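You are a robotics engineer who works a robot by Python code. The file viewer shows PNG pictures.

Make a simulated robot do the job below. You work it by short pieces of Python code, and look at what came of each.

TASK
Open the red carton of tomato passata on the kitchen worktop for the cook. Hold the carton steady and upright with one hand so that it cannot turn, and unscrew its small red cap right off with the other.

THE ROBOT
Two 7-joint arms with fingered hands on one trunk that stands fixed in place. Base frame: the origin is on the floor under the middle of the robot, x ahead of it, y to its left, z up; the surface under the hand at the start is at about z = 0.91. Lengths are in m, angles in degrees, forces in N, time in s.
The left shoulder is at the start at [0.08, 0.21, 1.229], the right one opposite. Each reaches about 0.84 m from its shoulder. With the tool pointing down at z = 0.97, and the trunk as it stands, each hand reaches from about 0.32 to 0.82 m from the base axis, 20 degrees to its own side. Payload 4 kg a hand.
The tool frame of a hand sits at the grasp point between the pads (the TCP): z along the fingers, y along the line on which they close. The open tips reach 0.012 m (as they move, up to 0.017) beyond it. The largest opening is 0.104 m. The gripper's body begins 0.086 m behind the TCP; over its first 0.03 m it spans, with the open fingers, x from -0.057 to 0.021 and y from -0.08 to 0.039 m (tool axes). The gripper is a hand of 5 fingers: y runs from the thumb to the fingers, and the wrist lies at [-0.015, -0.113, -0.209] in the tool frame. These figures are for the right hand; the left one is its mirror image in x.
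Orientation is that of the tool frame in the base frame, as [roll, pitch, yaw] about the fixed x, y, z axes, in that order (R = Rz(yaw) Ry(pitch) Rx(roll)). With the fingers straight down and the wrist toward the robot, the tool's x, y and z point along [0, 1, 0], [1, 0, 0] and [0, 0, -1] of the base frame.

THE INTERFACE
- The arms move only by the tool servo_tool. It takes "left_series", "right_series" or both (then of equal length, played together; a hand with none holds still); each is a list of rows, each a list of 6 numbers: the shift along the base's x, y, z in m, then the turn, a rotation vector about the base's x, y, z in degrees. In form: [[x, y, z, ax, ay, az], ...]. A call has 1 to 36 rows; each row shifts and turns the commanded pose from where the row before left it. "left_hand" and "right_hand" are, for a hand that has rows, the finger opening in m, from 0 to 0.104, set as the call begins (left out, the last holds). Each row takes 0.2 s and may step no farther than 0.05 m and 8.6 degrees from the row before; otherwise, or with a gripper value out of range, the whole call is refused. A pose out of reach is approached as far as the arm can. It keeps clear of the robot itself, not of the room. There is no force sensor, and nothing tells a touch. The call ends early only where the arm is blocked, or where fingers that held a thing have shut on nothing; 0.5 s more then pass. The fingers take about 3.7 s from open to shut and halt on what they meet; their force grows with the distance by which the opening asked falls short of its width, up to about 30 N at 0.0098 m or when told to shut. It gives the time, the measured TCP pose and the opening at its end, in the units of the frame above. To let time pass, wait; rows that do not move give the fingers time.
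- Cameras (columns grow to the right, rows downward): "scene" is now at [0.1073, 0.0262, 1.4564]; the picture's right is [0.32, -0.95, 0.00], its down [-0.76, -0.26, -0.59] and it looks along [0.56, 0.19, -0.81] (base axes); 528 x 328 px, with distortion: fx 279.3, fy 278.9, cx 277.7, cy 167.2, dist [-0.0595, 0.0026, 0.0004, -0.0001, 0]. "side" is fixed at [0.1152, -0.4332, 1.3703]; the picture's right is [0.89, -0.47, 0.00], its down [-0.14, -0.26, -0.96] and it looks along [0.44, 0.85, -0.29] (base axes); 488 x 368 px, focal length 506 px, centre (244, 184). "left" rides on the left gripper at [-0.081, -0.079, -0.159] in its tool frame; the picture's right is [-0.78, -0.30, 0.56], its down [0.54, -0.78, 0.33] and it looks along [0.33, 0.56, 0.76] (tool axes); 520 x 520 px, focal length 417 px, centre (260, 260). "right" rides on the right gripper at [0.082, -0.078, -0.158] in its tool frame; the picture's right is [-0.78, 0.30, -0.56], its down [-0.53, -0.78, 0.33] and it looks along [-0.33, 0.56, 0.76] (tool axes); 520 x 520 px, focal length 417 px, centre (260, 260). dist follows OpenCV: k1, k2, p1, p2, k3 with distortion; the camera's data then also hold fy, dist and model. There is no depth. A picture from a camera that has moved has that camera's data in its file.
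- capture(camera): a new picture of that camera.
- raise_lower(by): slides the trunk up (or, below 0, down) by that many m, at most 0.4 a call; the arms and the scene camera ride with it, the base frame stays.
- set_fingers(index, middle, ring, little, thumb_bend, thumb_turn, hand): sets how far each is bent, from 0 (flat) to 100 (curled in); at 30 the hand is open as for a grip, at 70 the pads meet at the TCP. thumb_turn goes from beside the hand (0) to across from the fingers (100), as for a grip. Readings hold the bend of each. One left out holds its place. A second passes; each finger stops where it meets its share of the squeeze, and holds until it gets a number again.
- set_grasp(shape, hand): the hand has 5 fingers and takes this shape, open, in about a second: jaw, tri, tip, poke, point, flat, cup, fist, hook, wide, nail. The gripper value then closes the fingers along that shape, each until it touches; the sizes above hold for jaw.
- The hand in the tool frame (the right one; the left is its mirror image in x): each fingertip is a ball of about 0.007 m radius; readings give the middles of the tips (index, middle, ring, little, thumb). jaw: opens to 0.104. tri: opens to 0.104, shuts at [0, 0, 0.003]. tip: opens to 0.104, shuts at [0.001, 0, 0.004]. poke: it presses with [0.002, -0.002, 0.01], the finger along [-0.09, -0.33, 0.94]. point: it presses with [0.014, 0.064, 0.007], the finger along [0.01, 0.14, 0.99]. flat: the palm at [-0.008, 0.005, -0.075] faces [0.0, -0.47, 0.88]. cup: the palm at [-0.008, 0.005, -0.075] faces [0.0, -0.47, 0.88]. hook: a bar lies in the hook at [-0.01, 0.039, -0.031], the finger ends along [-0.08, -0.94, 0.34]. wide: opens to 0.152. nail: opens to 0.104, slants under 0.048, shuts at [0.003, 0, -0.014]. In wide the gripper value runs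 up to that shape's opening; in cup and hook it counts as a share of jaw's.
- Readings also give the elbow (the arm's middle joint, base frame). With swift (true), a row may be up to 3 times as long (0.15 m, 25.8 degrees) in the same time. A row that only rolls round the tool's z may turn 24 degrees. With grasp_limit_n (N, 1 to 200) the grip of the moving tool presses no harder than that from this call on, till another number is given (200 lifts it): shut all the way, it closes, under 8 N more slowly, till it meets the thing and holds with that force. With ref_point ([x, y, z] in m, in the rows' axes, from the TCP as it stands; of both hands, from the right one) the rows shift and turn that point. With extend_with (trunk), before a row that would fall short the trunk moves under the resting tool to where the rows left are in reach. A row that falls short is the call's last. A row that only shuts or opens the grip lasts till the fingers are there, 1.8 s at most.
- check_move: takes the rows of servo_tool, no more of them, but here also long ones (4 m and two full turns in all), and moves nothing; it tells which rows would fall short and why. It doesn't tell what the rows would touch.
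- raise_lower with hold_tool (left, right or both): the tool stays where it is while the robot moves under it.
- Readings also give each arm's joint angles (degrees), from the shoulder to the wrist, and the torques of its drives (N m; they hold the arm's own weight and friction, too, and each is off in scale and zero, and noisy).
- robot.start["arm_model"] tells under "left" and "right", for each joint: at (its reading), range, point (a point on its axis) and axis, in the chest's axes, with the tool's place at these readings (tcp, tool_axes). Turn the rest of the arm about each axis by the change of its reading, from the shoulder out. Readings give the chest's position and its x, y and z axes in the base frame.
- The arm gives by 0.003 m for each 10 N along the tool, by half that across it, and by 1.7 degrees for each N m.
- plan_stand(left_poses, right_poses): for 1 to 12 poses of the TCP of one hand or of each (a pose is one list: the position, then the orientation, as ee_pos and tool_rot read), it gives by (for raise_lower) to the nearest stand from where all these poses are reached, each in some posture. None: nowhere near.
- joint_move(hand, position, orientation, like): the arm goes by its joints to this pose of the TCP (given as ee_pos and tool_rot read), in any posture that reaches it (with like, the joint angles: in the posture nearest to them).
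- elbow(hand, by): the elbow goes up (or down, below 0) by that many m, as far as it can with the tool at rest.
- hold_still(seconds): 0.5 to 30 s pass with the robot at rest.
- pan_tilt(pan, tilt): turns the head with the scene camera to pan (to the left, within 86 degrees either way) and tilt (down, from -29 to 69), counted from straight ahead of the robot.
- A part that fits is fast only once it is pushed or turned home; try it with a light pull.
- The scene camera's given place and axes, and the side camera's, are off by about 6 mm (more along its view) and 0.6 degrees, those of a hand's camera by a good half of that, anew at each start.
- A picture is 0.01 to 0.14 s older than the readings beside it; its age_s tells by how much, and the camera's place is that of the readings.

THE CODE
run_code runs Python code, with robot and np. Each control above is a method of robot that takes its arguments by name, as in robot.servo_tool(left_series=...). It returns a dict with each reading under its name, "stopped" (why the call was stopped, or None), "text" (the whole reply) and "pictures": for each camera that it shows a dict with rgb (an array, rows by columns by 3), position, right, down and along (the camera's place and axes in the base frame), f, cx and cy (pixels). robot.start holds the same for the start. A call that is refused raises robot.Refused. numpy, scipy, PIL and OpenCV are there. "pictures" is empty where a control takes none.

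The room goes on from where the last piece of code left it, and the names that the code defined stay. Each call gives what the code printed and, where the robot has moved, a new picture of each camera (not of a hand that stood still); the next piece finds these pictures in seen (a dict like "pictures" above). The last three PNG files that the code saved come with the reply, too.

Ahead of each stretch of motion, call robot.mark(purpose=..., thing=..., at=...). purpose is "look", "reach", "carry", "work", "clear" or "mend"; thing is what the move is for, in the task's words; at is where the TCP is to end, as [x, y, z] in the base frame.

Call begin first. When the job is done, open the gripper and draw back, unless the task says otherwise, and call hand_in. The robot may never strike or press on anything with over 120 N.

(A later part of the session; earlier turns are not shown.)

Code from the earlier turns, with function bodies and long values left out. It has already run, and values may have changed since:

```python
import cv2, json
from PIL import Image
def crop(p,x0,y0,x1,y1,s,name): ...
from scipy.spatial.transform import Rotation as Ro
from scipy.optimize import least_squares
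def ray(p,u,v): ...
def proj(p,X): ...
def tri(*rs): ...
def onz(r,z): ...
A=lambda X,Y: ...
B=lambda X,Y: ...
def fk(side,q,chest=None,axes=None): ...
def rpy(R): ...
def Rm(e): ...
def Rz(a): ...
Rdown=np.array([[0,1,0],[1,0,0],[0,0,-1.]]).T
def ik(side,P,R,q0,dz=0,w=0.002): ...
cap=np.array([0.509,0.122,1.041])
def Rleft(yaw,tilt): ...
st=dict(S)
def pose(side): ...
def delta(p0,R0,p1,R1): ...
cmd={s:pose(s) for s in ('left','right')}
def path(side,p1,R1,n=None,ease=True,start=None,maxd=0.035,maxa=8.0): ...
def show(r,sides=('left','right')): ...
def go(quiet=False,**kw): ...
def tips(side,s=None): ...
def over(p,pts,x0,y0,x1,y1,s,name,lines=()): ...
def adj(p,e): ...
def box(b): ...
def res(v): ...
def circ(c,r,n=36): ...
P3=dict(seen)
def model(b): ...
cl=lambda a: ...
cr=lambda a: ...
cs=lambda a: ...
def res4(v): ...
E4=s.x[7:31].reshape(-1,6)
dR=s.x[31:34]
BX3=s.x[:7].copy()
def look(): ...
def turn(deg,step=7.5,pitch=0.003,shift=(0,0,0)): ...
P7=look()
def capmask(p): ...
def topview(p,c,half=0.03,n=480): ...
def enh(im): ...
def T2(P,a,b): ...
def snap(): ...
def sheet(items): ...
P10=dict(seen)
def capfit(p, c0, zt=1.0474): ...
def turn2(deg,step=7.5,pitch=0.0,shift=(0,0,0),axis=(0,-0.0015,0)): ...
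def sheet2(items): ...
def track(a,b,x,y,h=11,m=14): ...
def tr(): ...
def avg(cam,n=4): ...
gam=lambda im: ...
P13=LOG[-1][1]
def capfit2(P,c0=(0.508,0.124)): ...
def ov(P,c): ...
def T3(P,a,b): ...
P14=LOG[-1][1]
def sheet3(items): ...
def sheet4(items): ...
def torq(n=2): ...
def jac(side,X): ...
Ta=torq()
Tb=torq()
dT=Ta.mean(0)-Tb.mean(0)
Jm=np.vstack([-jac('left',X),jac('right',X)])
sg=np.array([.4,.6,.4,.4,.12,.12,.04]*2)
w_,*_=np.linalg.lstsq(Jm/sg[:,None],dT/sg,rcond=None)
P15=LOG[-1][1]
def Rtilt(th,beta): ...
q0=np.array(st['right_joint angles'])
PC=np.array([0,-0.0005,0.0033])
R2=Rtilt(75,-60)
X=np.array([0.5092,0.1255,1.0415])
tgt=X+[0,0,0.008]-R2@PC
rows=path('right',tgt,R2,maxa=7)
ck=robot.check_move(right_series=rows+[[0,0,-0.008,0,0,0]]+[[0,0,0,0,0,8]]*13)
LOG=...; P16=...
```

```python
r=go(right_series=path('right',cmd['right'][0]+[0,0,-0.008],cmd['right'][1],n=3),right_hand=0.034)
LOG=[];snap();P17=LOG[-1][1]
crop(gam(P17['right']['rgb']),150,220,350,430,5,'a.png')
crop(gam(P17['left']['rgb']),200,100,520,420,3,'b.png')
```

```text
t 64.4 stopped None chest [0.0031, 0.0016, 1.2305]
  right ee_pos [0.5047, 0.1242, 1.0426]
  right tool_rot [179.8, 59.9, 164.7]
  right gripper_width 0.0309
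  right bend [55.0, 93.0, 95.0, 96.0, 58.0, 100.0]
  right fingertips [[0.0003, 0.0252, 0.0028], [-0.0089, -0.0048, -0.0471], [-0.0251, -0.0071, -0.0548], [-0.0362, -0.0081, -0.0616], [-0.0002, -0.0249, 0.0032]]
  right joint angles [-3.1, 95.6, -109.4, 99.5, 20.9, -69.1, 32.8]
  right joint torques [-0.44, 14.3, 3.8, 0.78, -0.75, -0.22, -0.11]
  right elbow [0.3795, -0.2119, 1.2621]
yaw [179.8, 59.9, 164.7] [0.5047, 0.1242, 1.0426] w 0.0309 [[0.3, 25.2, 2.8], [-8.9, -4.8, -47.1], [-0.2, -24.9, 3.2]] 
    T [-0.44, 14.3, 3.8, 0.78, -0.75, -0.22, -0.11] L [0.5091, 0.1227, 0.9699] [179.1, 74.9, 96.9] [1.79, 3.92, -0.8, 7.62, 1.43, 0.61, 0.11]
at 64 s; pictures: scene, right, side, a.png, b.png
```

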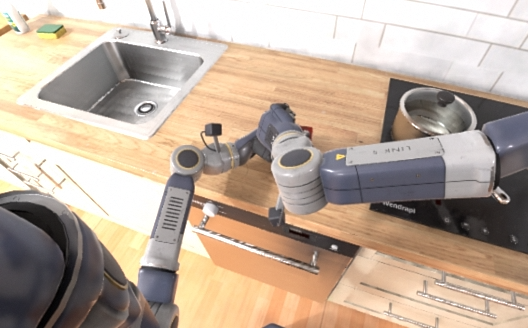

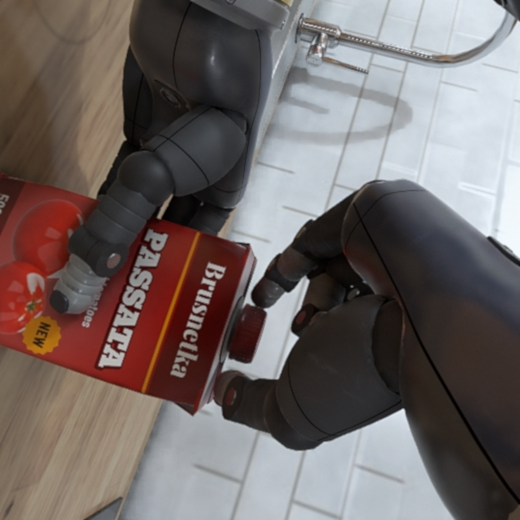

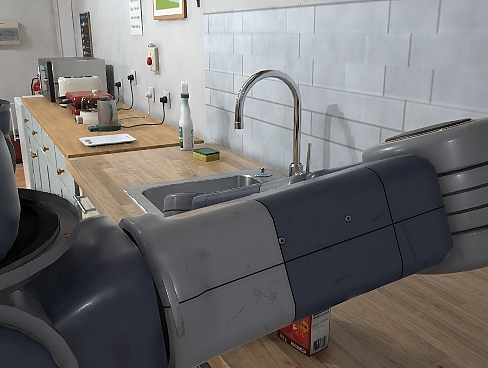

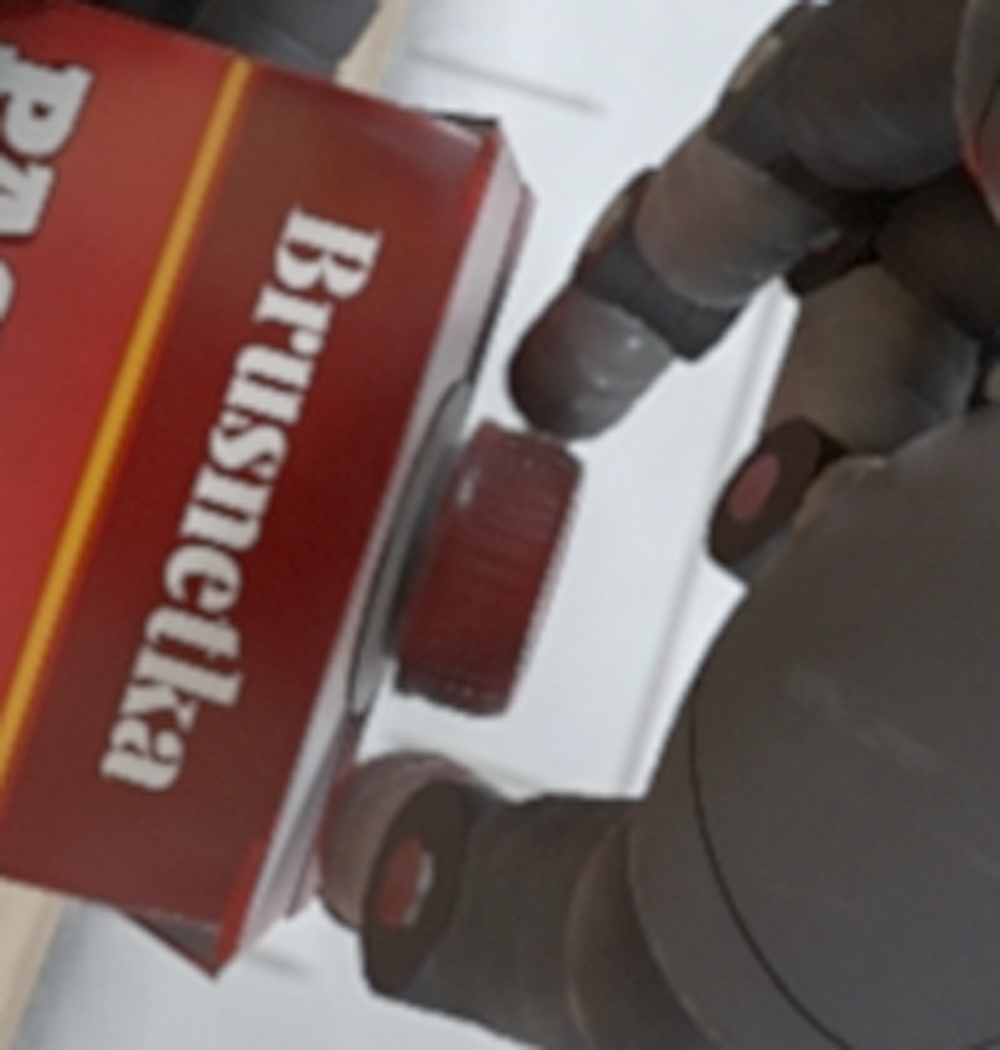

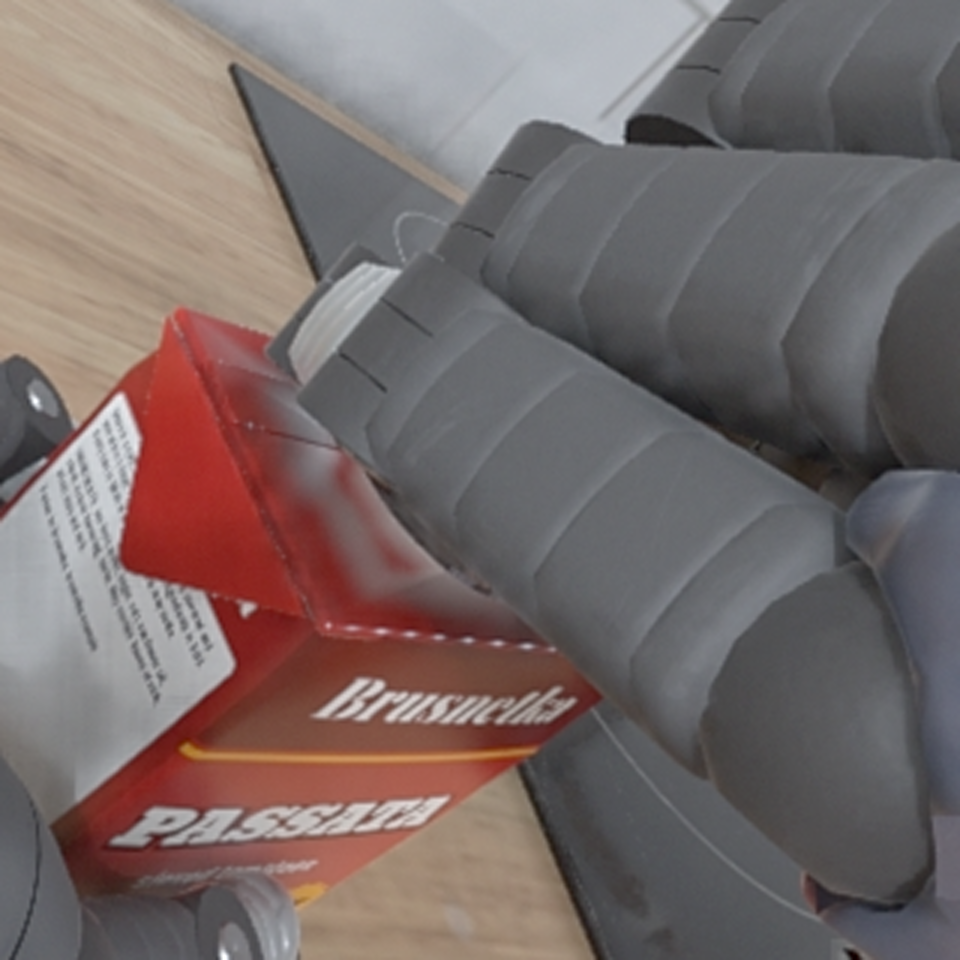

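```python
def pnp(p,obs_,b0):
    q=adj(p,E4[3])
    def f(v):
        b=np.r_[v,BX3[4:]];bx=box(b)
        return np.r_[np.concatenate([proj(q,bx[n])[0]-uv for n,uv in obs_]),(v[3]-8.5)/1.5]
    s=least_squares(f,b0,x_scale='jac');return s.x,s.fun
c5=lambda a:(150+a[0]/5,220+a[1]/5)
v,e=pnp(P17['right'],[('FL',c5((497,128))),('FR',c5((215,980))),('BL',c5((535,200))),('cap',c5((541,582)))],[0.508,0.124,1.033,8.5]);print(v,e)
q=adj(P17['right'],E4[3]);R=pose('right')[1]
# ball centres: depth along the camera as triangulated earlier (P13), same opening within 3 mm
q13=adj(P13['right'],E4[3])
di=(np.array([0.5335,0.1206,1.0411])-dR-q13['position'])@q13['along'];dt=(np.array([0.482,0.1253,1.0418])-dR-q13['position'])@q13['along']
def atd(q,uv,d):
    o,r_=ray(q,*uv);return o+r_*d/(r_@q['along'])
i_=atd(q,c5((575,372)),di-0.0002);t_=atd(q,c5((407,840)),dt+0.0012)
capc=v[:3]+[0,0,BX3[6]];h=np.cross(R[:,1],[0,0,1]);print(h,R[:,2])
d=capc-(i_+t_)/2;print(i_,t_,'cap rel pinch: along y',d@R[:,1],'outward',d@h,'up',d[2])
print(tips('right')[[0,4]])
```

```text
[ 0.5042  0.1242  1.0342 11.096 ] [ 0.2414 -0.9078  0.8378 -0.0744 -1.5182  0.3548  0.1029  0.761   1.7307]
[ 0.9653 -0.261   0.    ] [ 0.8354 -0.2249 -0.5015]
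[0.5166 0.1476 1.0446] [0.5038 0.0993 1.0441] cap rel pinch: along y -0.00084310830751819 outward -0.005934681491208605 up 0.004165466615506874
[[0.5135 0.1479 1.041 ]
 [0.501  0.0994 1.0411]]
at 64 s; pictures: none, as the robot has not moved
```

```python
crop(gam(P15['right']['rgb']),100,240,320,450,5,'a.png')
crop(gam(P10['right']['rgb']),90,270,300,440,5,'b.png')
crop(gam(P16['right']['rgb']),130,220,330,430,5,'c.png')
```

```text
at 64 s; pictures: a.png, b.png, c.png
```

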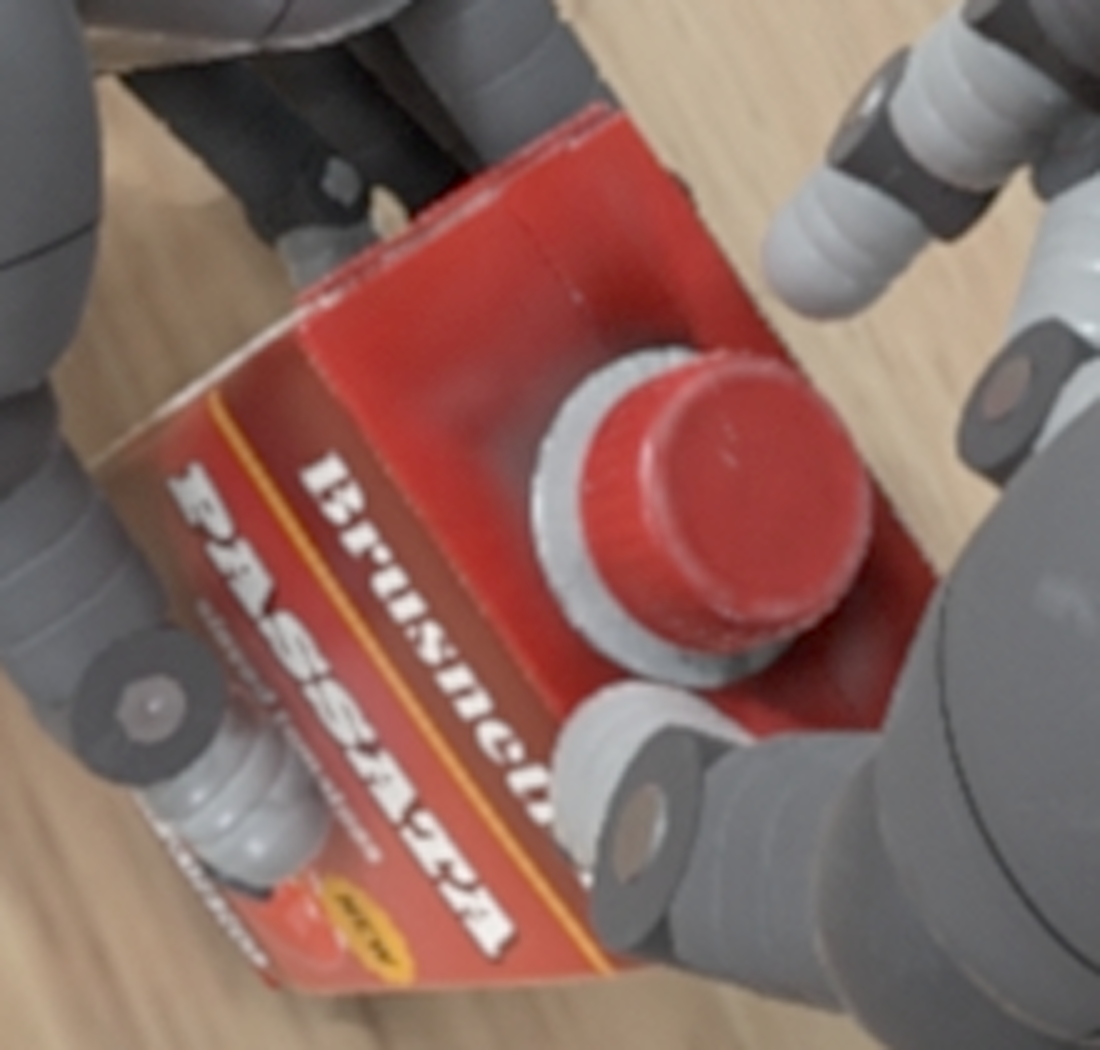

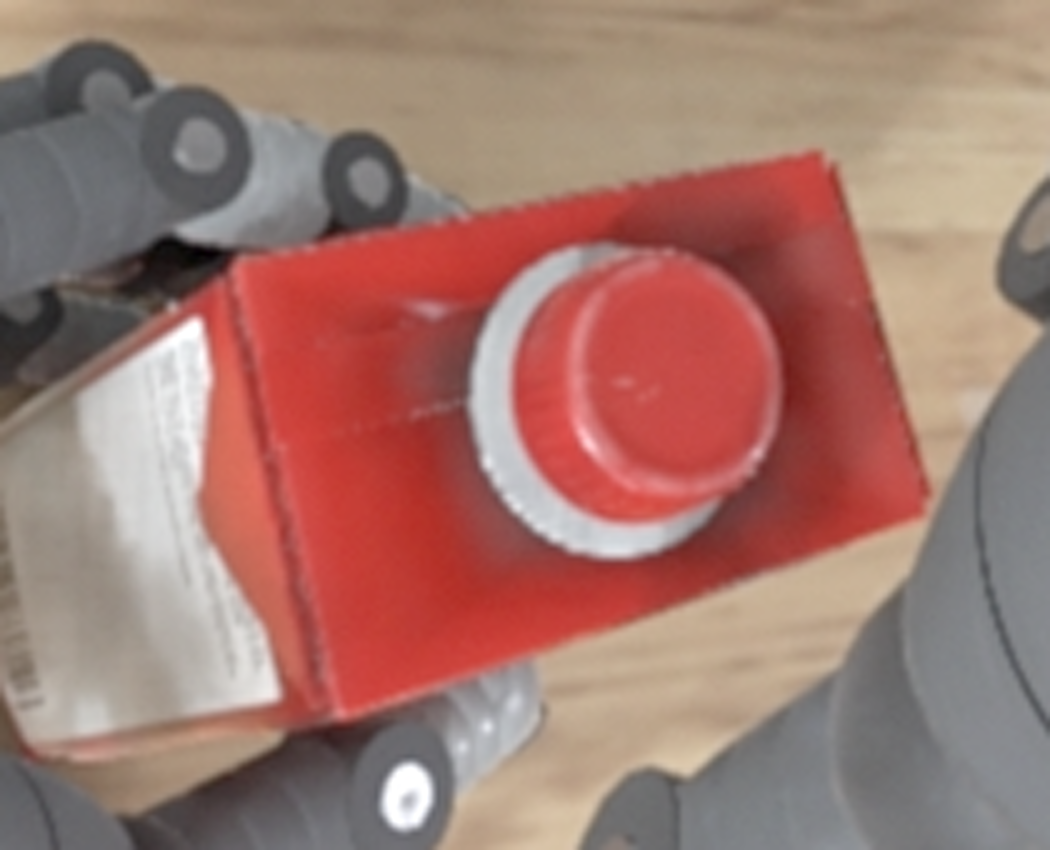

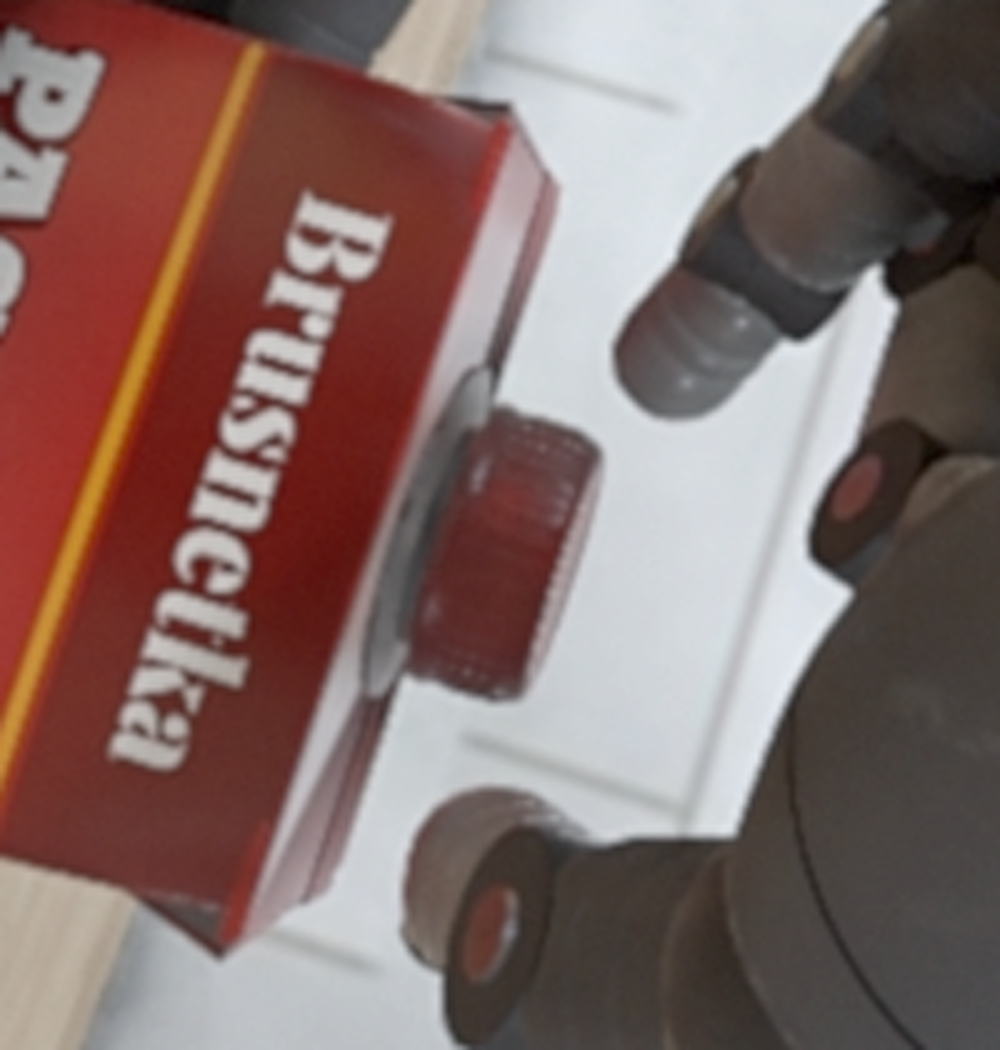

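```python
V=[(P10['right'],(90,270),dict(BL=(240,260),FL=(342,720),BR=(823,150),FR=(922,510),cap=(676,372))),
(P15['right'],(100,240),dict(BL=(620,108),FL=(300,322),cap=(757,492))),
(P16['right'],(130,220),dict(FL=(513,122),FR=(238,940),BL=(560,185),BR=(330,890),cap=(565,563))),
(P17['right'],(150,220),dict(FL=(503,138),FR=(228,965),BL=(535,200),cap=(541,582)))]
p17,R17=pose('right')
own=[([0.0004,0.0248,0.0038],c5((575,372))),([0.0002,-0.0252,0.0028],c5((407,840)))]
def fb(v):
    b=v[:7];e=v[7:13];sh=v[13:].reshape(-1,4);o=[]
    for (p,o0,d),s_ in zip(V,sh):
        bb=b.copy();bb[:4]+=s_;bx=box(bb);q=adj(p,e)
        for n,a in d.items(): o+=list((proj(q,bx[n])[0]-(np.array(o0)+np.array(a)/5))/0.7)
        o+=list(s_/[.0008,.0008,.0005,0.7])
    for x,uv in own: o+=list((proj(adj(P17['right'],e),p17+R17@x)[0]-uv)/1.5)
    return np.r_[o,e/(0.6*np.array([.004,.004,.007,.4,.4,.4]))]
s=least_squares(fb,np.r_[BX3,E4[3],np.zeros(16)],x_scale='jac');print(s.x[:7],s.x[7:13]);print(s.x[13:].reshape(-1,4));print(s.fun.round(1))
ER=s.x[7:13];BXR=s.x[:7]
capc=s.x[:3]+s.x[-4:-1]+[0,0,s.x[6]];pin=p17+R17@(np.array(own[0][0])+own[1][0])/2
d=capc-pin;print(capc,'cap rel pinch: along y',d@R17[:,1],'outward',d@h,'up',d[2])
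Cv=np.linalg.inv(s.jac.T@s.jac);g=np.zeros(len(s.x));g[:3]=h;g[-4:-1]=h;print('sd',np.sqrt(g@Cv@g))
```

```text
[ 0.5086  0.1256  1.0307 10.5846  0.073   0.0432  0.0141] [-0.0005 -0.0005 -0.0005 -0.0067  0.1555 -0.0332]
[[ 0.0002 -0.0002 -0.0002 -0.3165]
 [-0.      0.0008  0.0001 -0.1868]
 [-0.0005 -0.0004  0.0003 -0.6928]
 [ 0.0003 -0.0002 -0.0002  1.1961]]
[-1.   1.8 -1.2 -1.7  0.5 -0.2  1.9 -0.4  0.2  0.5  0.2 -0.2 -0.3 -0.5  0.2  0.8 -0.3  0.3  0.3 -0.6 -0.   1.   0.1 -0.3  1.3 -2.6 -0.8  1.9 -0.6  4.2  1.1
 -5.3 -1.3  1.6 -0.6 -0.5  0.6 -1.   0.1 -1.4  0.4  0.4 -0.8  1.2  0.5  0.   0.4 -0.3 -0.4  1.7 -0.7 -0.5  0.2  0.2 -0.2 -0.2 -0.1 -0.   0.6 -0.1]
[0.509  0.1254 1.0447] cap rel pinch: along y 0.0024850129745674974 outward 0.0011076226779244695 up 0.00399804481957533
sd 0.0008164567749910439
at 64 s; pictures: none, as the robot has not moved
```

```python
del V[2][2]['BR']
s=least_squares(fb,s.x,x_scale='jac');ER=s.x[7:13];BXR=s.x[:7];print(BXR,ER,s.fun.round(1))
capc=s.x[:3]+s.x[-4:-1]+[0,0,s.x[6]];d=capc-pin;print(capc,'along y',d@R17[:,1],'outward',d@h,'up',d[2])
r=go(quiet=True,right_series=[[0]*6],right_hand=0.0,grasp_limit_n=3);print(r['time'],r['stopped']);snap();tr()
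P18=LOG[-1][1]
crop(gam(P18['right']['rgb']),150,220,350,430,5,'a.png')
```

```text
[ 0.5087  0.1259  1.0307 11.5143  0.0725  0.0436  0.0142] [-0.0003 -0.0009 -0.0008 -0.1007  0.0549 -0.2541] [-0.6  1.3 -0.5 -1.2 -0.3 -0.8  1.3  0.   0.1  0.6 -0.  -0.3 -0.  -1.4  0.6  0.5 -0.5  1.1  0.1 -1.2 -0.1  1.   0.1 -1.   0.3 -1.   0.1  0.2  0.4  0.9 -0.9
 -0.   0.3 -0.   0.3  1.2 -0.1 -0.5  0.1 -0.3 -0.3  0.9  0.6 -0.  -0.2 -0.6 -0.3  1.2 -0.6 -0.5  0.1  0.1 -0.1 -0.4 -0.2 -0.4  0.2 -1.1]
[0.5086 0.1254 1.0447] along y 0.0023896280752440636 outward 0.0007181504990294948 up 0.004043997830459611
65.5 None
yaw [179.8, 59.9, 164.7] [0.5051, 0.1243, 1.0427] w 0.0259 [[0.8, 19.6, 3.7], [-8.9, -4.3, -51.6], [-0.4, -18.2, 2.9]] 
    T [-0.77, 14.26, 4.02, 0.42, -0.73, -0.3, -0.11] L [0.509, 0.1226, 0.9699] [179.1, 74.8, 96.8] [1.52, 3.78, -0.49, 7.74, 1.5, 0.82, 0.02]
    index (5.8, -4.8, 0.78) thumb (0.8, -4.6, 0.8) cap (6.8, 1.2, 0.77)
at 65 s; pictures: scene, right, side, a.png
```

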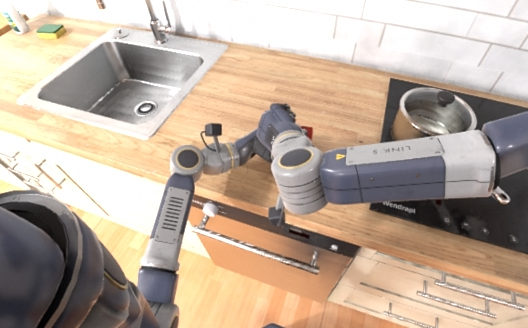

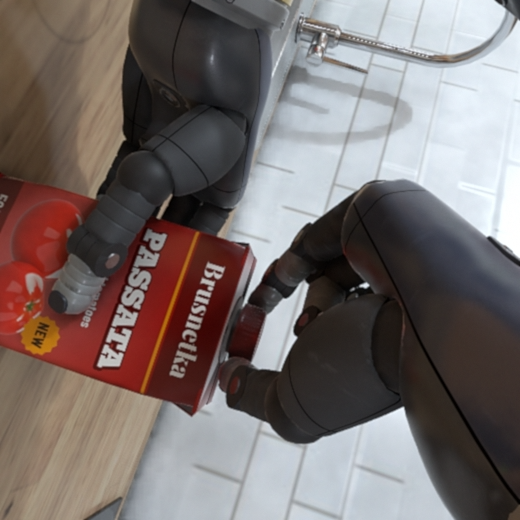

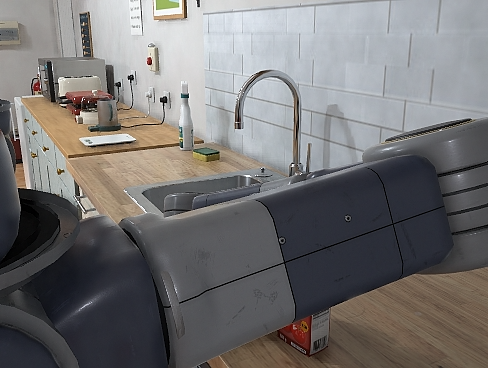

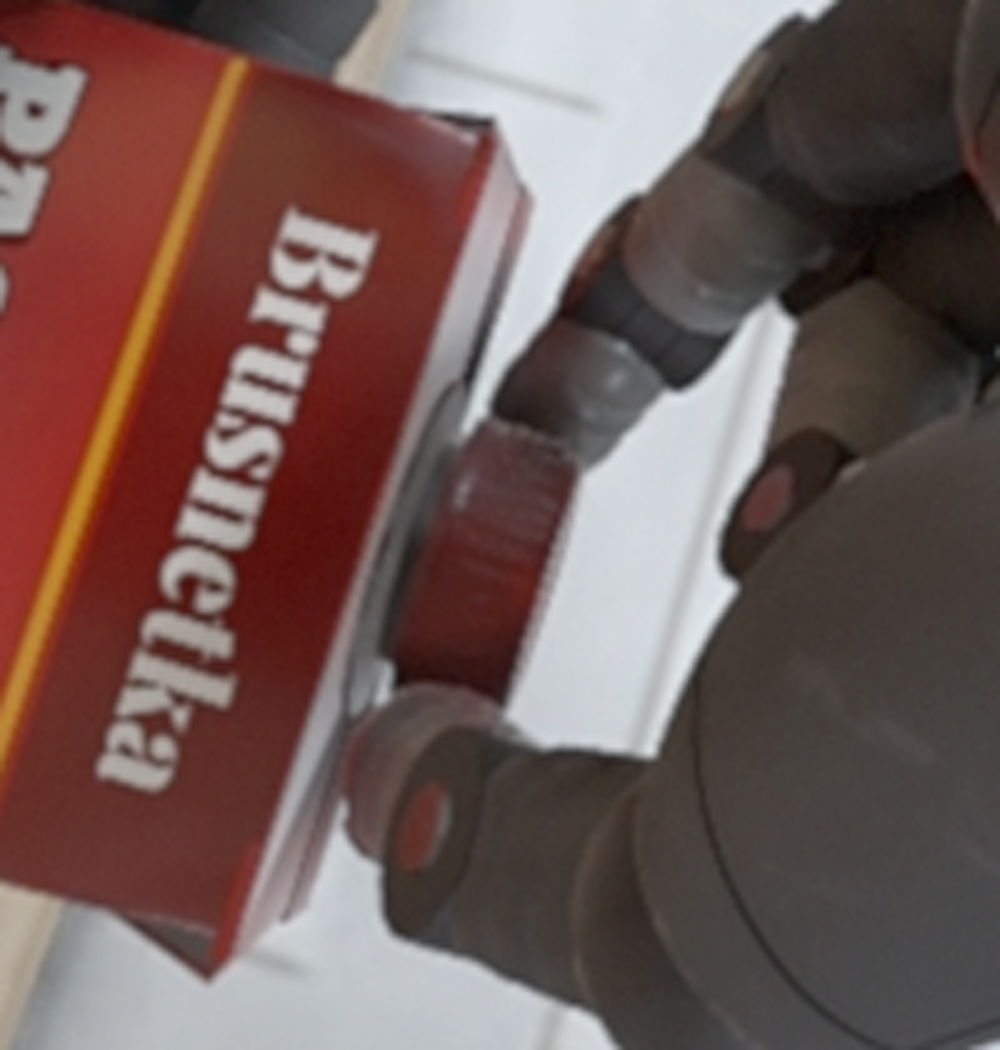

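```python
robot.mark(purpose='work',thing='small red cap',at=[0.506,0.123,1.043])
LOG=LOG[-1:]
for F in (12,200):
    r=go(quiet=True,right_series=[[0]*6]*3,right_hand=0.0,grasp_limit_n=F);print('F',F,r['time'],r['stopped'],r['right_bend'])
snap()
AX=(0,0.001,0.003)
if st['right_gripper_width']>0.016:
    r=go(quiet=True,right_series=turn2(18,6,axis=AX));print(r['stopped'],r['right_bend']);snap()
def sheet5(items):
    rows=[]
    for s_,P in items:
        t=cv2.resize(gam(P['right']['rgb'][240:420,160:340]),(500,500),interpolation=cv2.INTER_CUBIC)
        l=cv2.resize(gam(P['left']['rgb'][140:380,230:470]),(500,500),interpolation=cv2.INTER_CUBIC)
        rows.append(np.vstack([l,t]))
    Image.fromarray(np.hstack(rows)).save('a.png')
sheet5(LOG[-3:])
```

```text
F 12 66.3 None [61.0, 100.0, 100.0, 100.0, 61.0, 100.0]
F 200 67.0 None [61.0, 100.0, 100.0, 100.0, 62.0, 100.0]
yaw [179.9, 59.8, 164.8] [0.5059, 0.1248, 1.0438] w 0.0213 [[0.9, 18.0, 3.4], [-8.8, -1.4, -57.8], [0.0, -15.3, 1.0]] 
    T [-0.8, 15.6, 4.01, 1.09, -0.95, -0.12, -0.09] L [0.5088, 0.1226, 0.9702] [178.7, 74.9, 96.4] [1.37, 4.09, -0.47, 6.98, 1.32, 0.96, 0.08]
None [60.0, 100.0, 100.0, 100.0, 62.0, 100.0]
yaw [-179.6, 59.7, -176.6] [0.5055, 0.1244, 1.0437] w 0.0202 [[0.1, 19.2, 3.9], [-8.5, -3.0, -58.9], [1.5, -14.6, 1.5]] 
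    T [-1.99, 13.34, 3.95, 0.94, -0.59, 0.34, -0.09] L [0.5109, 0.1234, 0.9692] [179.3, 74.7, 97.4] [0.17, 3.25, -1.46, 7.72, 1.37, 0.19, 0.0]
at 68 s; pictures: scene, right, side, a.png
```

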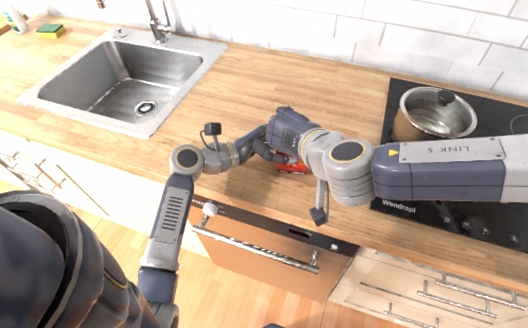

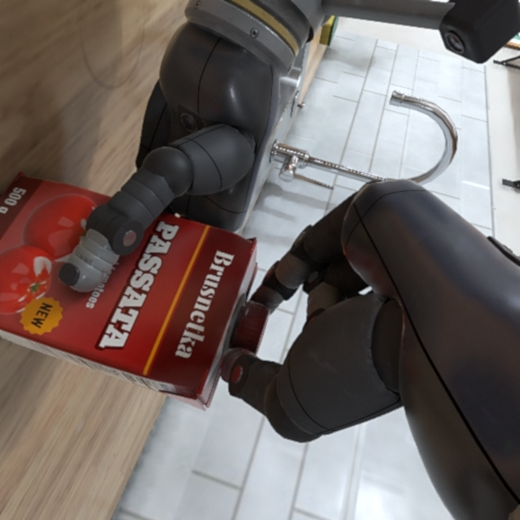

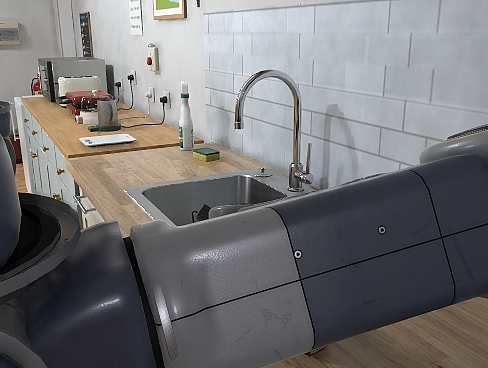

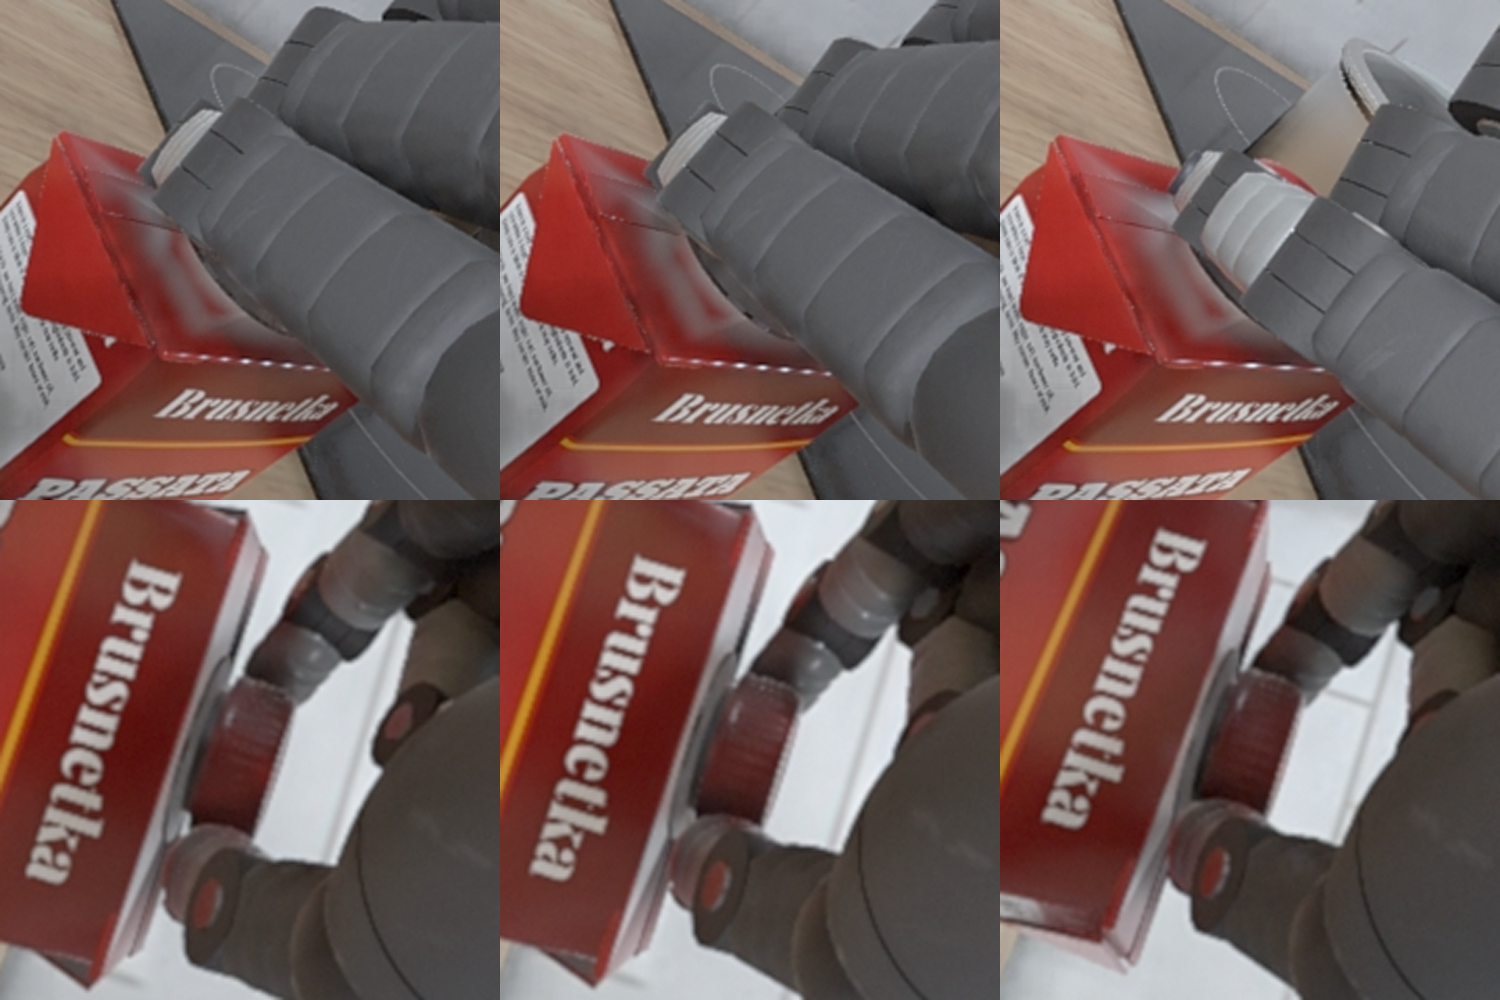

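```python
LOG=LOG[-1:]
for dg in (32,50):
    r=go(quiet=True,right_series=turn2(dg,6.5,axis=AX,pitch=0.003));print(r['stopped'],r['right_bend']);f=snap()
    if r['stopped'] or st['right_gripper_width']<0.017 or abs(f[2,0])>5: break
sheet5(LOG[-3:])
```

```text
None [61.0, 100.0, 100.0, 100.0, 62.0, 100.0]
yaw [179.3, 59.8, -145.9] [0.5046, 0.1244, 1.0437] w 0.022 [[0.9, 18.6, 2.2], [-8.5, -3.0, -58.9], [-0.4, -15.8, 1.8]] 
    T [-0.7, 13.77, 4.7, 0.38, -0.01, 0.07, -0.26] L [0.51, 0.1204, 0.9693] [179.0, 74.9, 96.8] [1.0, 4.43, -0.74, 6.88, 1.35, 0.53, -0.03]
None [61.0, 100.0, 100.0, 100.0, 63.0, 100.0]
yaw [179.4, 59.9, -95.3] [0.508, 0.1244, 1.045] w 0.0213 [[0.9, 18.6, 2.2], [-8.5, -3.0, -58.9], [1.7, -16.6, 3.5]] 
    T [-1.09, 19.29, 3.7, -0.55, 1.24, 0.49, -0.16] L [0.5103, 0.1205, 0.9692] [179.2, 74.7, 97.0] [1.97, 4.02, -0.39, 7.23, 1.07, 0.63, -0.02]
at 72 s; pictures: scene, right, side, a.png
```

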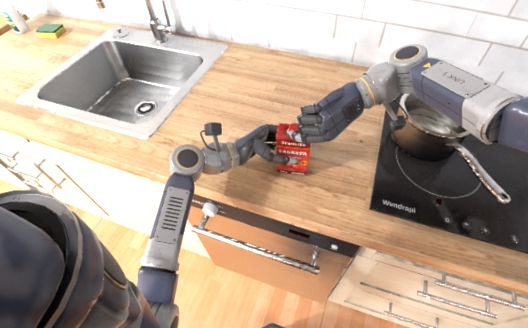

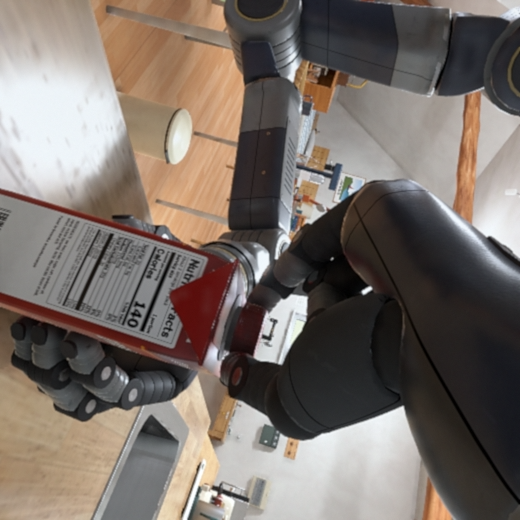

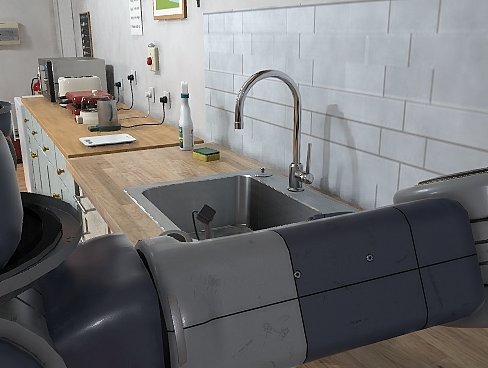

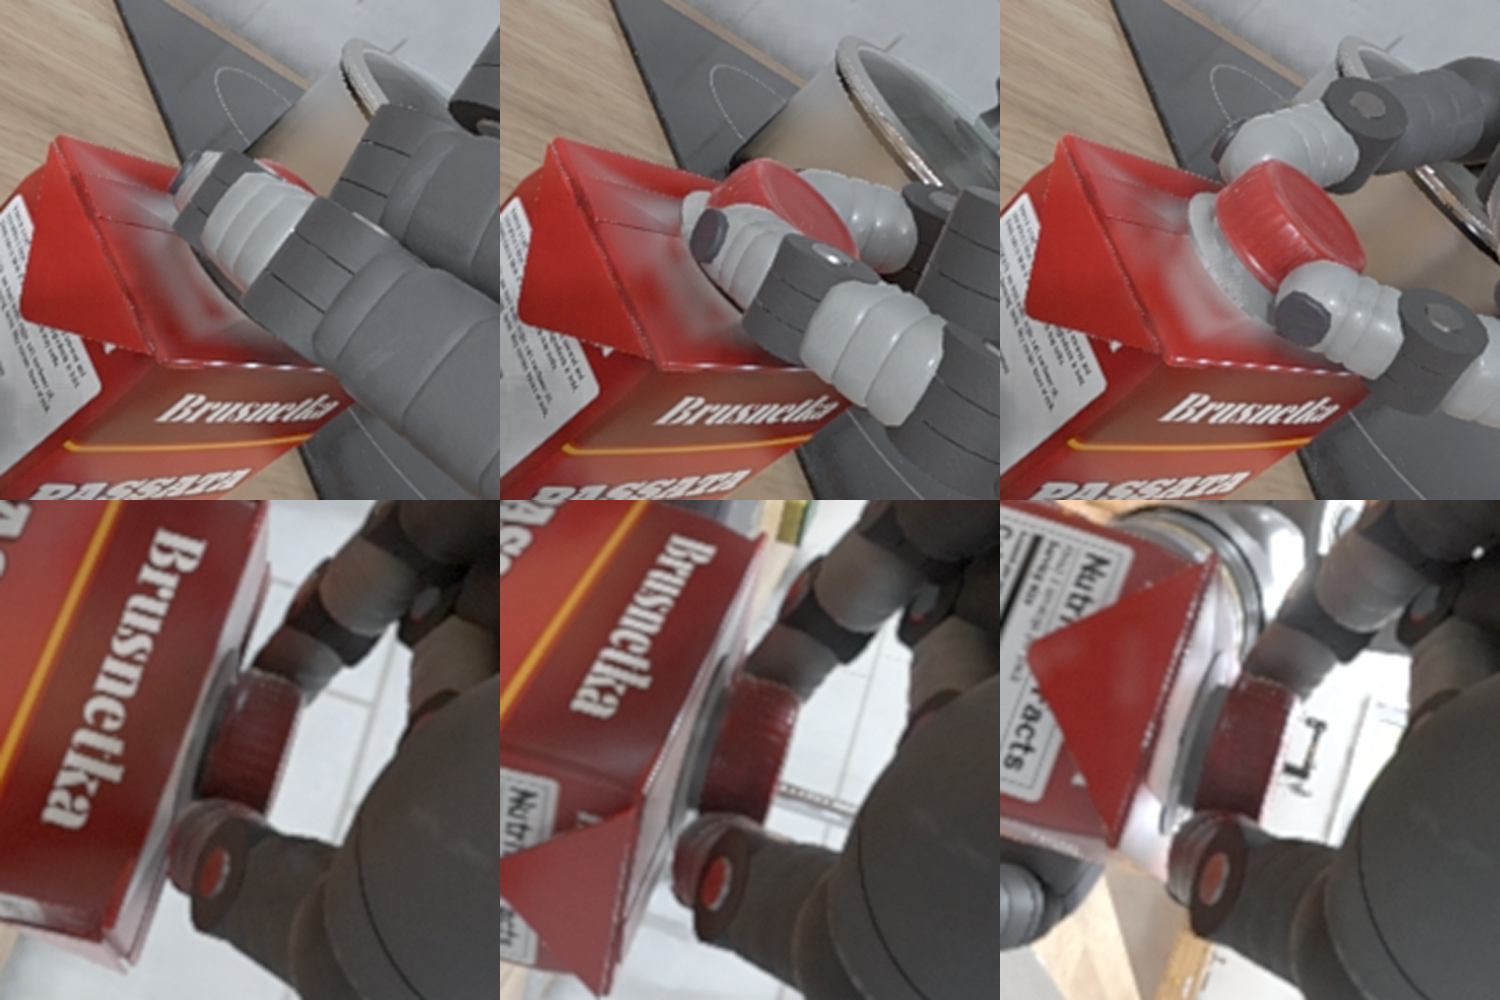

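```python
P19=LOG[-1][1]
a=P14['left']['rgb'];b=P19['left']['rgb']
print('flange',track(a,b,322,252,h=7,m=8),'cap side',track(a,b,366,252,h=10,m=8),'corner',track(a,b,308,311,h=10,m=8))
Image.fromarray(np.hstack([cv2.resize(gam(x[200:320,300:420]),None,fx=6,fy=6,interpolation=cv2.INTER_CUBIC) for x in (a,b)])).save('a.png')
Image.fromarray(np.hstack([cv2.resize(gam(gam(x['right']['rgb'][280:390,195:295])),None,fx=7,fy=7,interpolation=cv2.INTER_CUBIC) for x in (P18,P19)])).save('b.png')
show(st)
```

```text
flange (2.4, 0.8, 0.97) cap side (4.6, -0.8, 0.93) corner (6.8, 2.0, 0.83)
t 72.2 stopped None chest [0.0044, 0.0012, 1.2274]
  left ee_pos [0.5103, 0.1205, 0.9692]
  left tool_rot [179.2, 74.7, 97.0]
  left gripper_width 0.0366
  left bend [56.0, 55.0, 56.0, 59.0, 55.0, 100.0]
  left fingertips [[-0.0061, 0.026, 0.0046], [0.0104, 0.0268, 0.0041], [0.027, 0.026, 0.0005], [0.0419, 0.0249, -0.0125], [-0.0003, -0.0297, 0.0031]]
  left joint angles [63.2, 9.5, -49.7, 95.7, 76.5, -60.9, 11.2]
  left joint torques [1.97, 4.02, -0.39, 7.23, 1.07, 0.63, -0.02]
  left elbow [0.0833, 0.2528, 0.9307]
  right ee_pos [0.508, 0.1244, 1.045]
  right tool_rot [179.4, 59.9, -95.3]
  right gripper_width 0.0213
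  right bend [61.0, 100.0, 100.0, 100.0, 63.0, 100.0]
  right fingertips [[0.0009, 0.0186, 0.0022], [-0.0085, -0.003, -0.0589], [-0.0246, -0.0044, -0.0657], [-0.0374, -0.0048, -0.0707], [0.0017, -0.0166, 0.0035]]
  right joint angles [2.8, 91.1, -113.0, 40.7, -4.5, 85.3, 6.2]
  right joint torques [-1.09, 19.29, 3.7, -0.55, 1.24, 0.49, -0.16]
  right elbow [0.3787, -0.2436, 1.2445]
at 72 s; pictures: a.png, b.png
```

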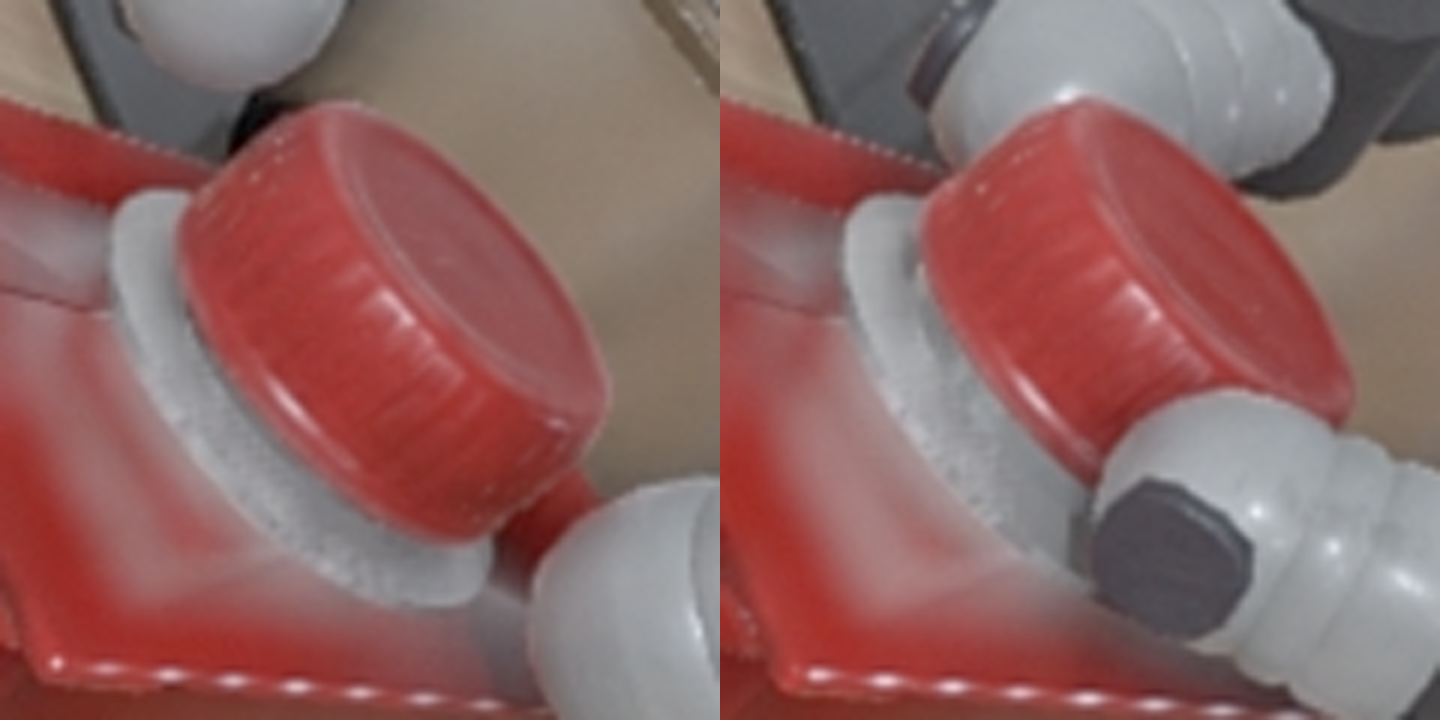

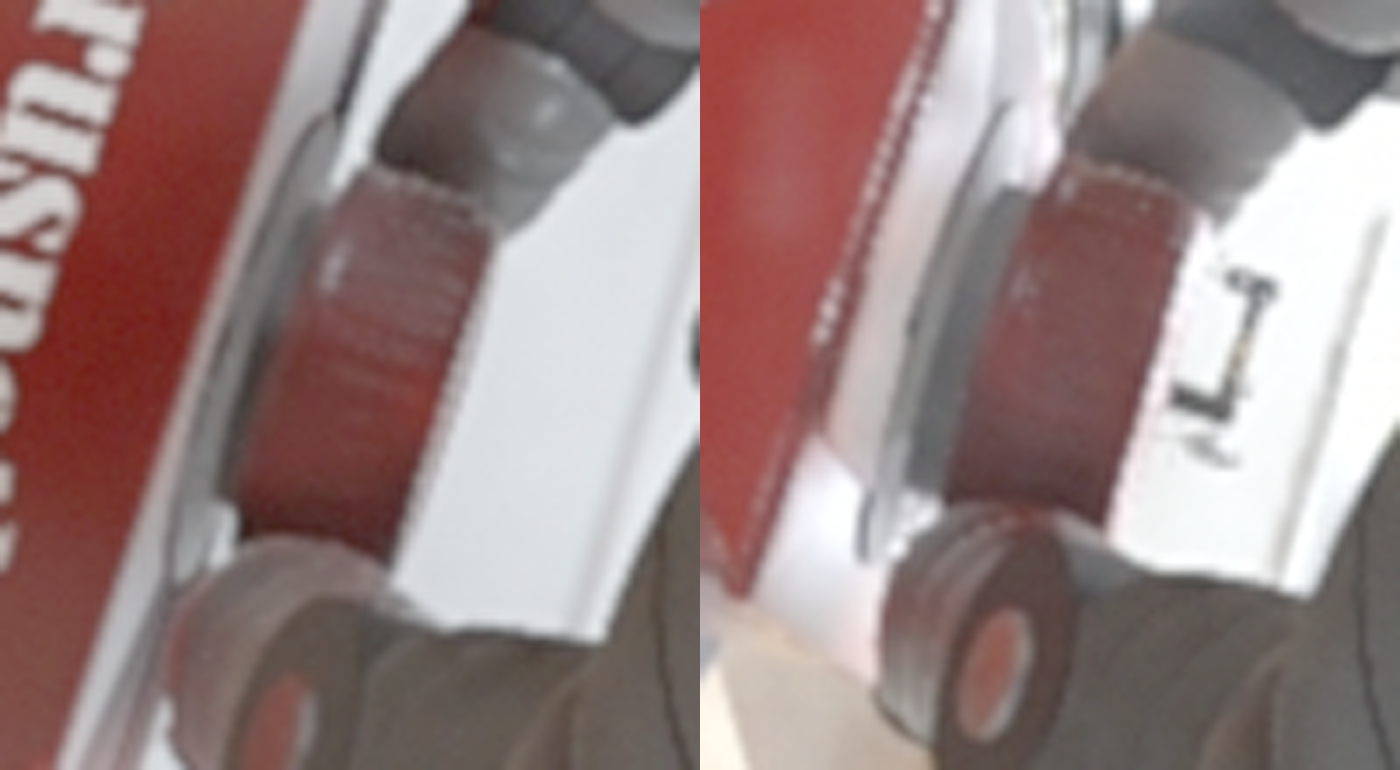

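```python
def curve(ths,betas,Xs):
    rows=[];p0,R0=cmd['right']
    for th,b,X in zip(ths,betas,Xs):
        R1=Rtilt(th,b);p1=np.array(X)-R1@PC;rows.append(delta(p0,R0,p1,R1));p0,R0=p1,R1
    return rows
X0=cmd['right'][0]+cmd['right'][1]@PC;print(X0)
X1=np.array([0.5098,0.1262,1.0455-0.0033])
ths=list(175-np.cumsum([3,6]+[7.2]*14));betas=list(-60+60*np.cumsum([3,6]+[7.2]*14)/109.8)
rest=ths[-1]+45;w=np.array([9,12,13,13,13,13,13,11,8,4.]);w*=rest/w.sum()
ths+=list(ths[-1]-np.cumsum(w));betas+=[0]*len(w)
n=len(ths);u=np.arange(1,n+1)/n
Xs=[X0+(X1-X0)*x+np.array([0,0,0.006*min(1,x*6,(1-x)*6)]) for x in u]
rows=curve(ths,betas,Xs);print(np.round([np.linalg.norm(r_[3:]) for r_ in rows],1))
ck=robot.check_move(right_series=rows+[[0,0,0,0,0,20]]*9);print(ck['text'])
if ck['text'].startswith('every'):
    robot.mark(purpose='reach',thing='small red cap',at=[0.509,0.126,1.046])
    r=go(right_series=[[0]*6]*3+rows,right_hand=0.04)
    LOG=[];snap();P20=LOG[-1][1]
    c,b=capfit(P20['right'],[0.508,0.124],1.0478);R=pose('right')[1];print(c,R.T@(c-pose('right')[0]),cmd['right'][0])
    ov(P20,c);Image.fromarray(enh(topview(P20['right'],c,0.015,400))).save('c.png')
```

```text
[0.5109 0.1271 1.0422]
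[ 3.4  6.8  8.2  8.2  8.2  8.2  8.2  8.2  8.2  8.2  8.2  8.2  8.2  8.2  8.2  8.2  9.1 12.1 13.1 13.1 13.1 13.1 13.1 11.1  8.1  4. ]
right hand would fall short: row 18, 19, 20, 21, 22, 23, 24, 25, 26, 27, 28, 29, 30, 31 (row 18: joint 5, 7 at its end (1 is at the shoulder); short by 0.001 m and 6.0 degrees; another posture of the arm reaches the last pose; with extend_with the robot looks for a place from which the rows are in reach)
right fingertips at the last pose, as now bent (base frame): [[0.495, 0.138, 1.043], [0.516, 0.131, 1.105], [0.529, 0.141, 1.111], [0.538, 0.149, 1.117], [0.519, 0.114, 1.043]]
at 72 s; pictures: scene, side
```

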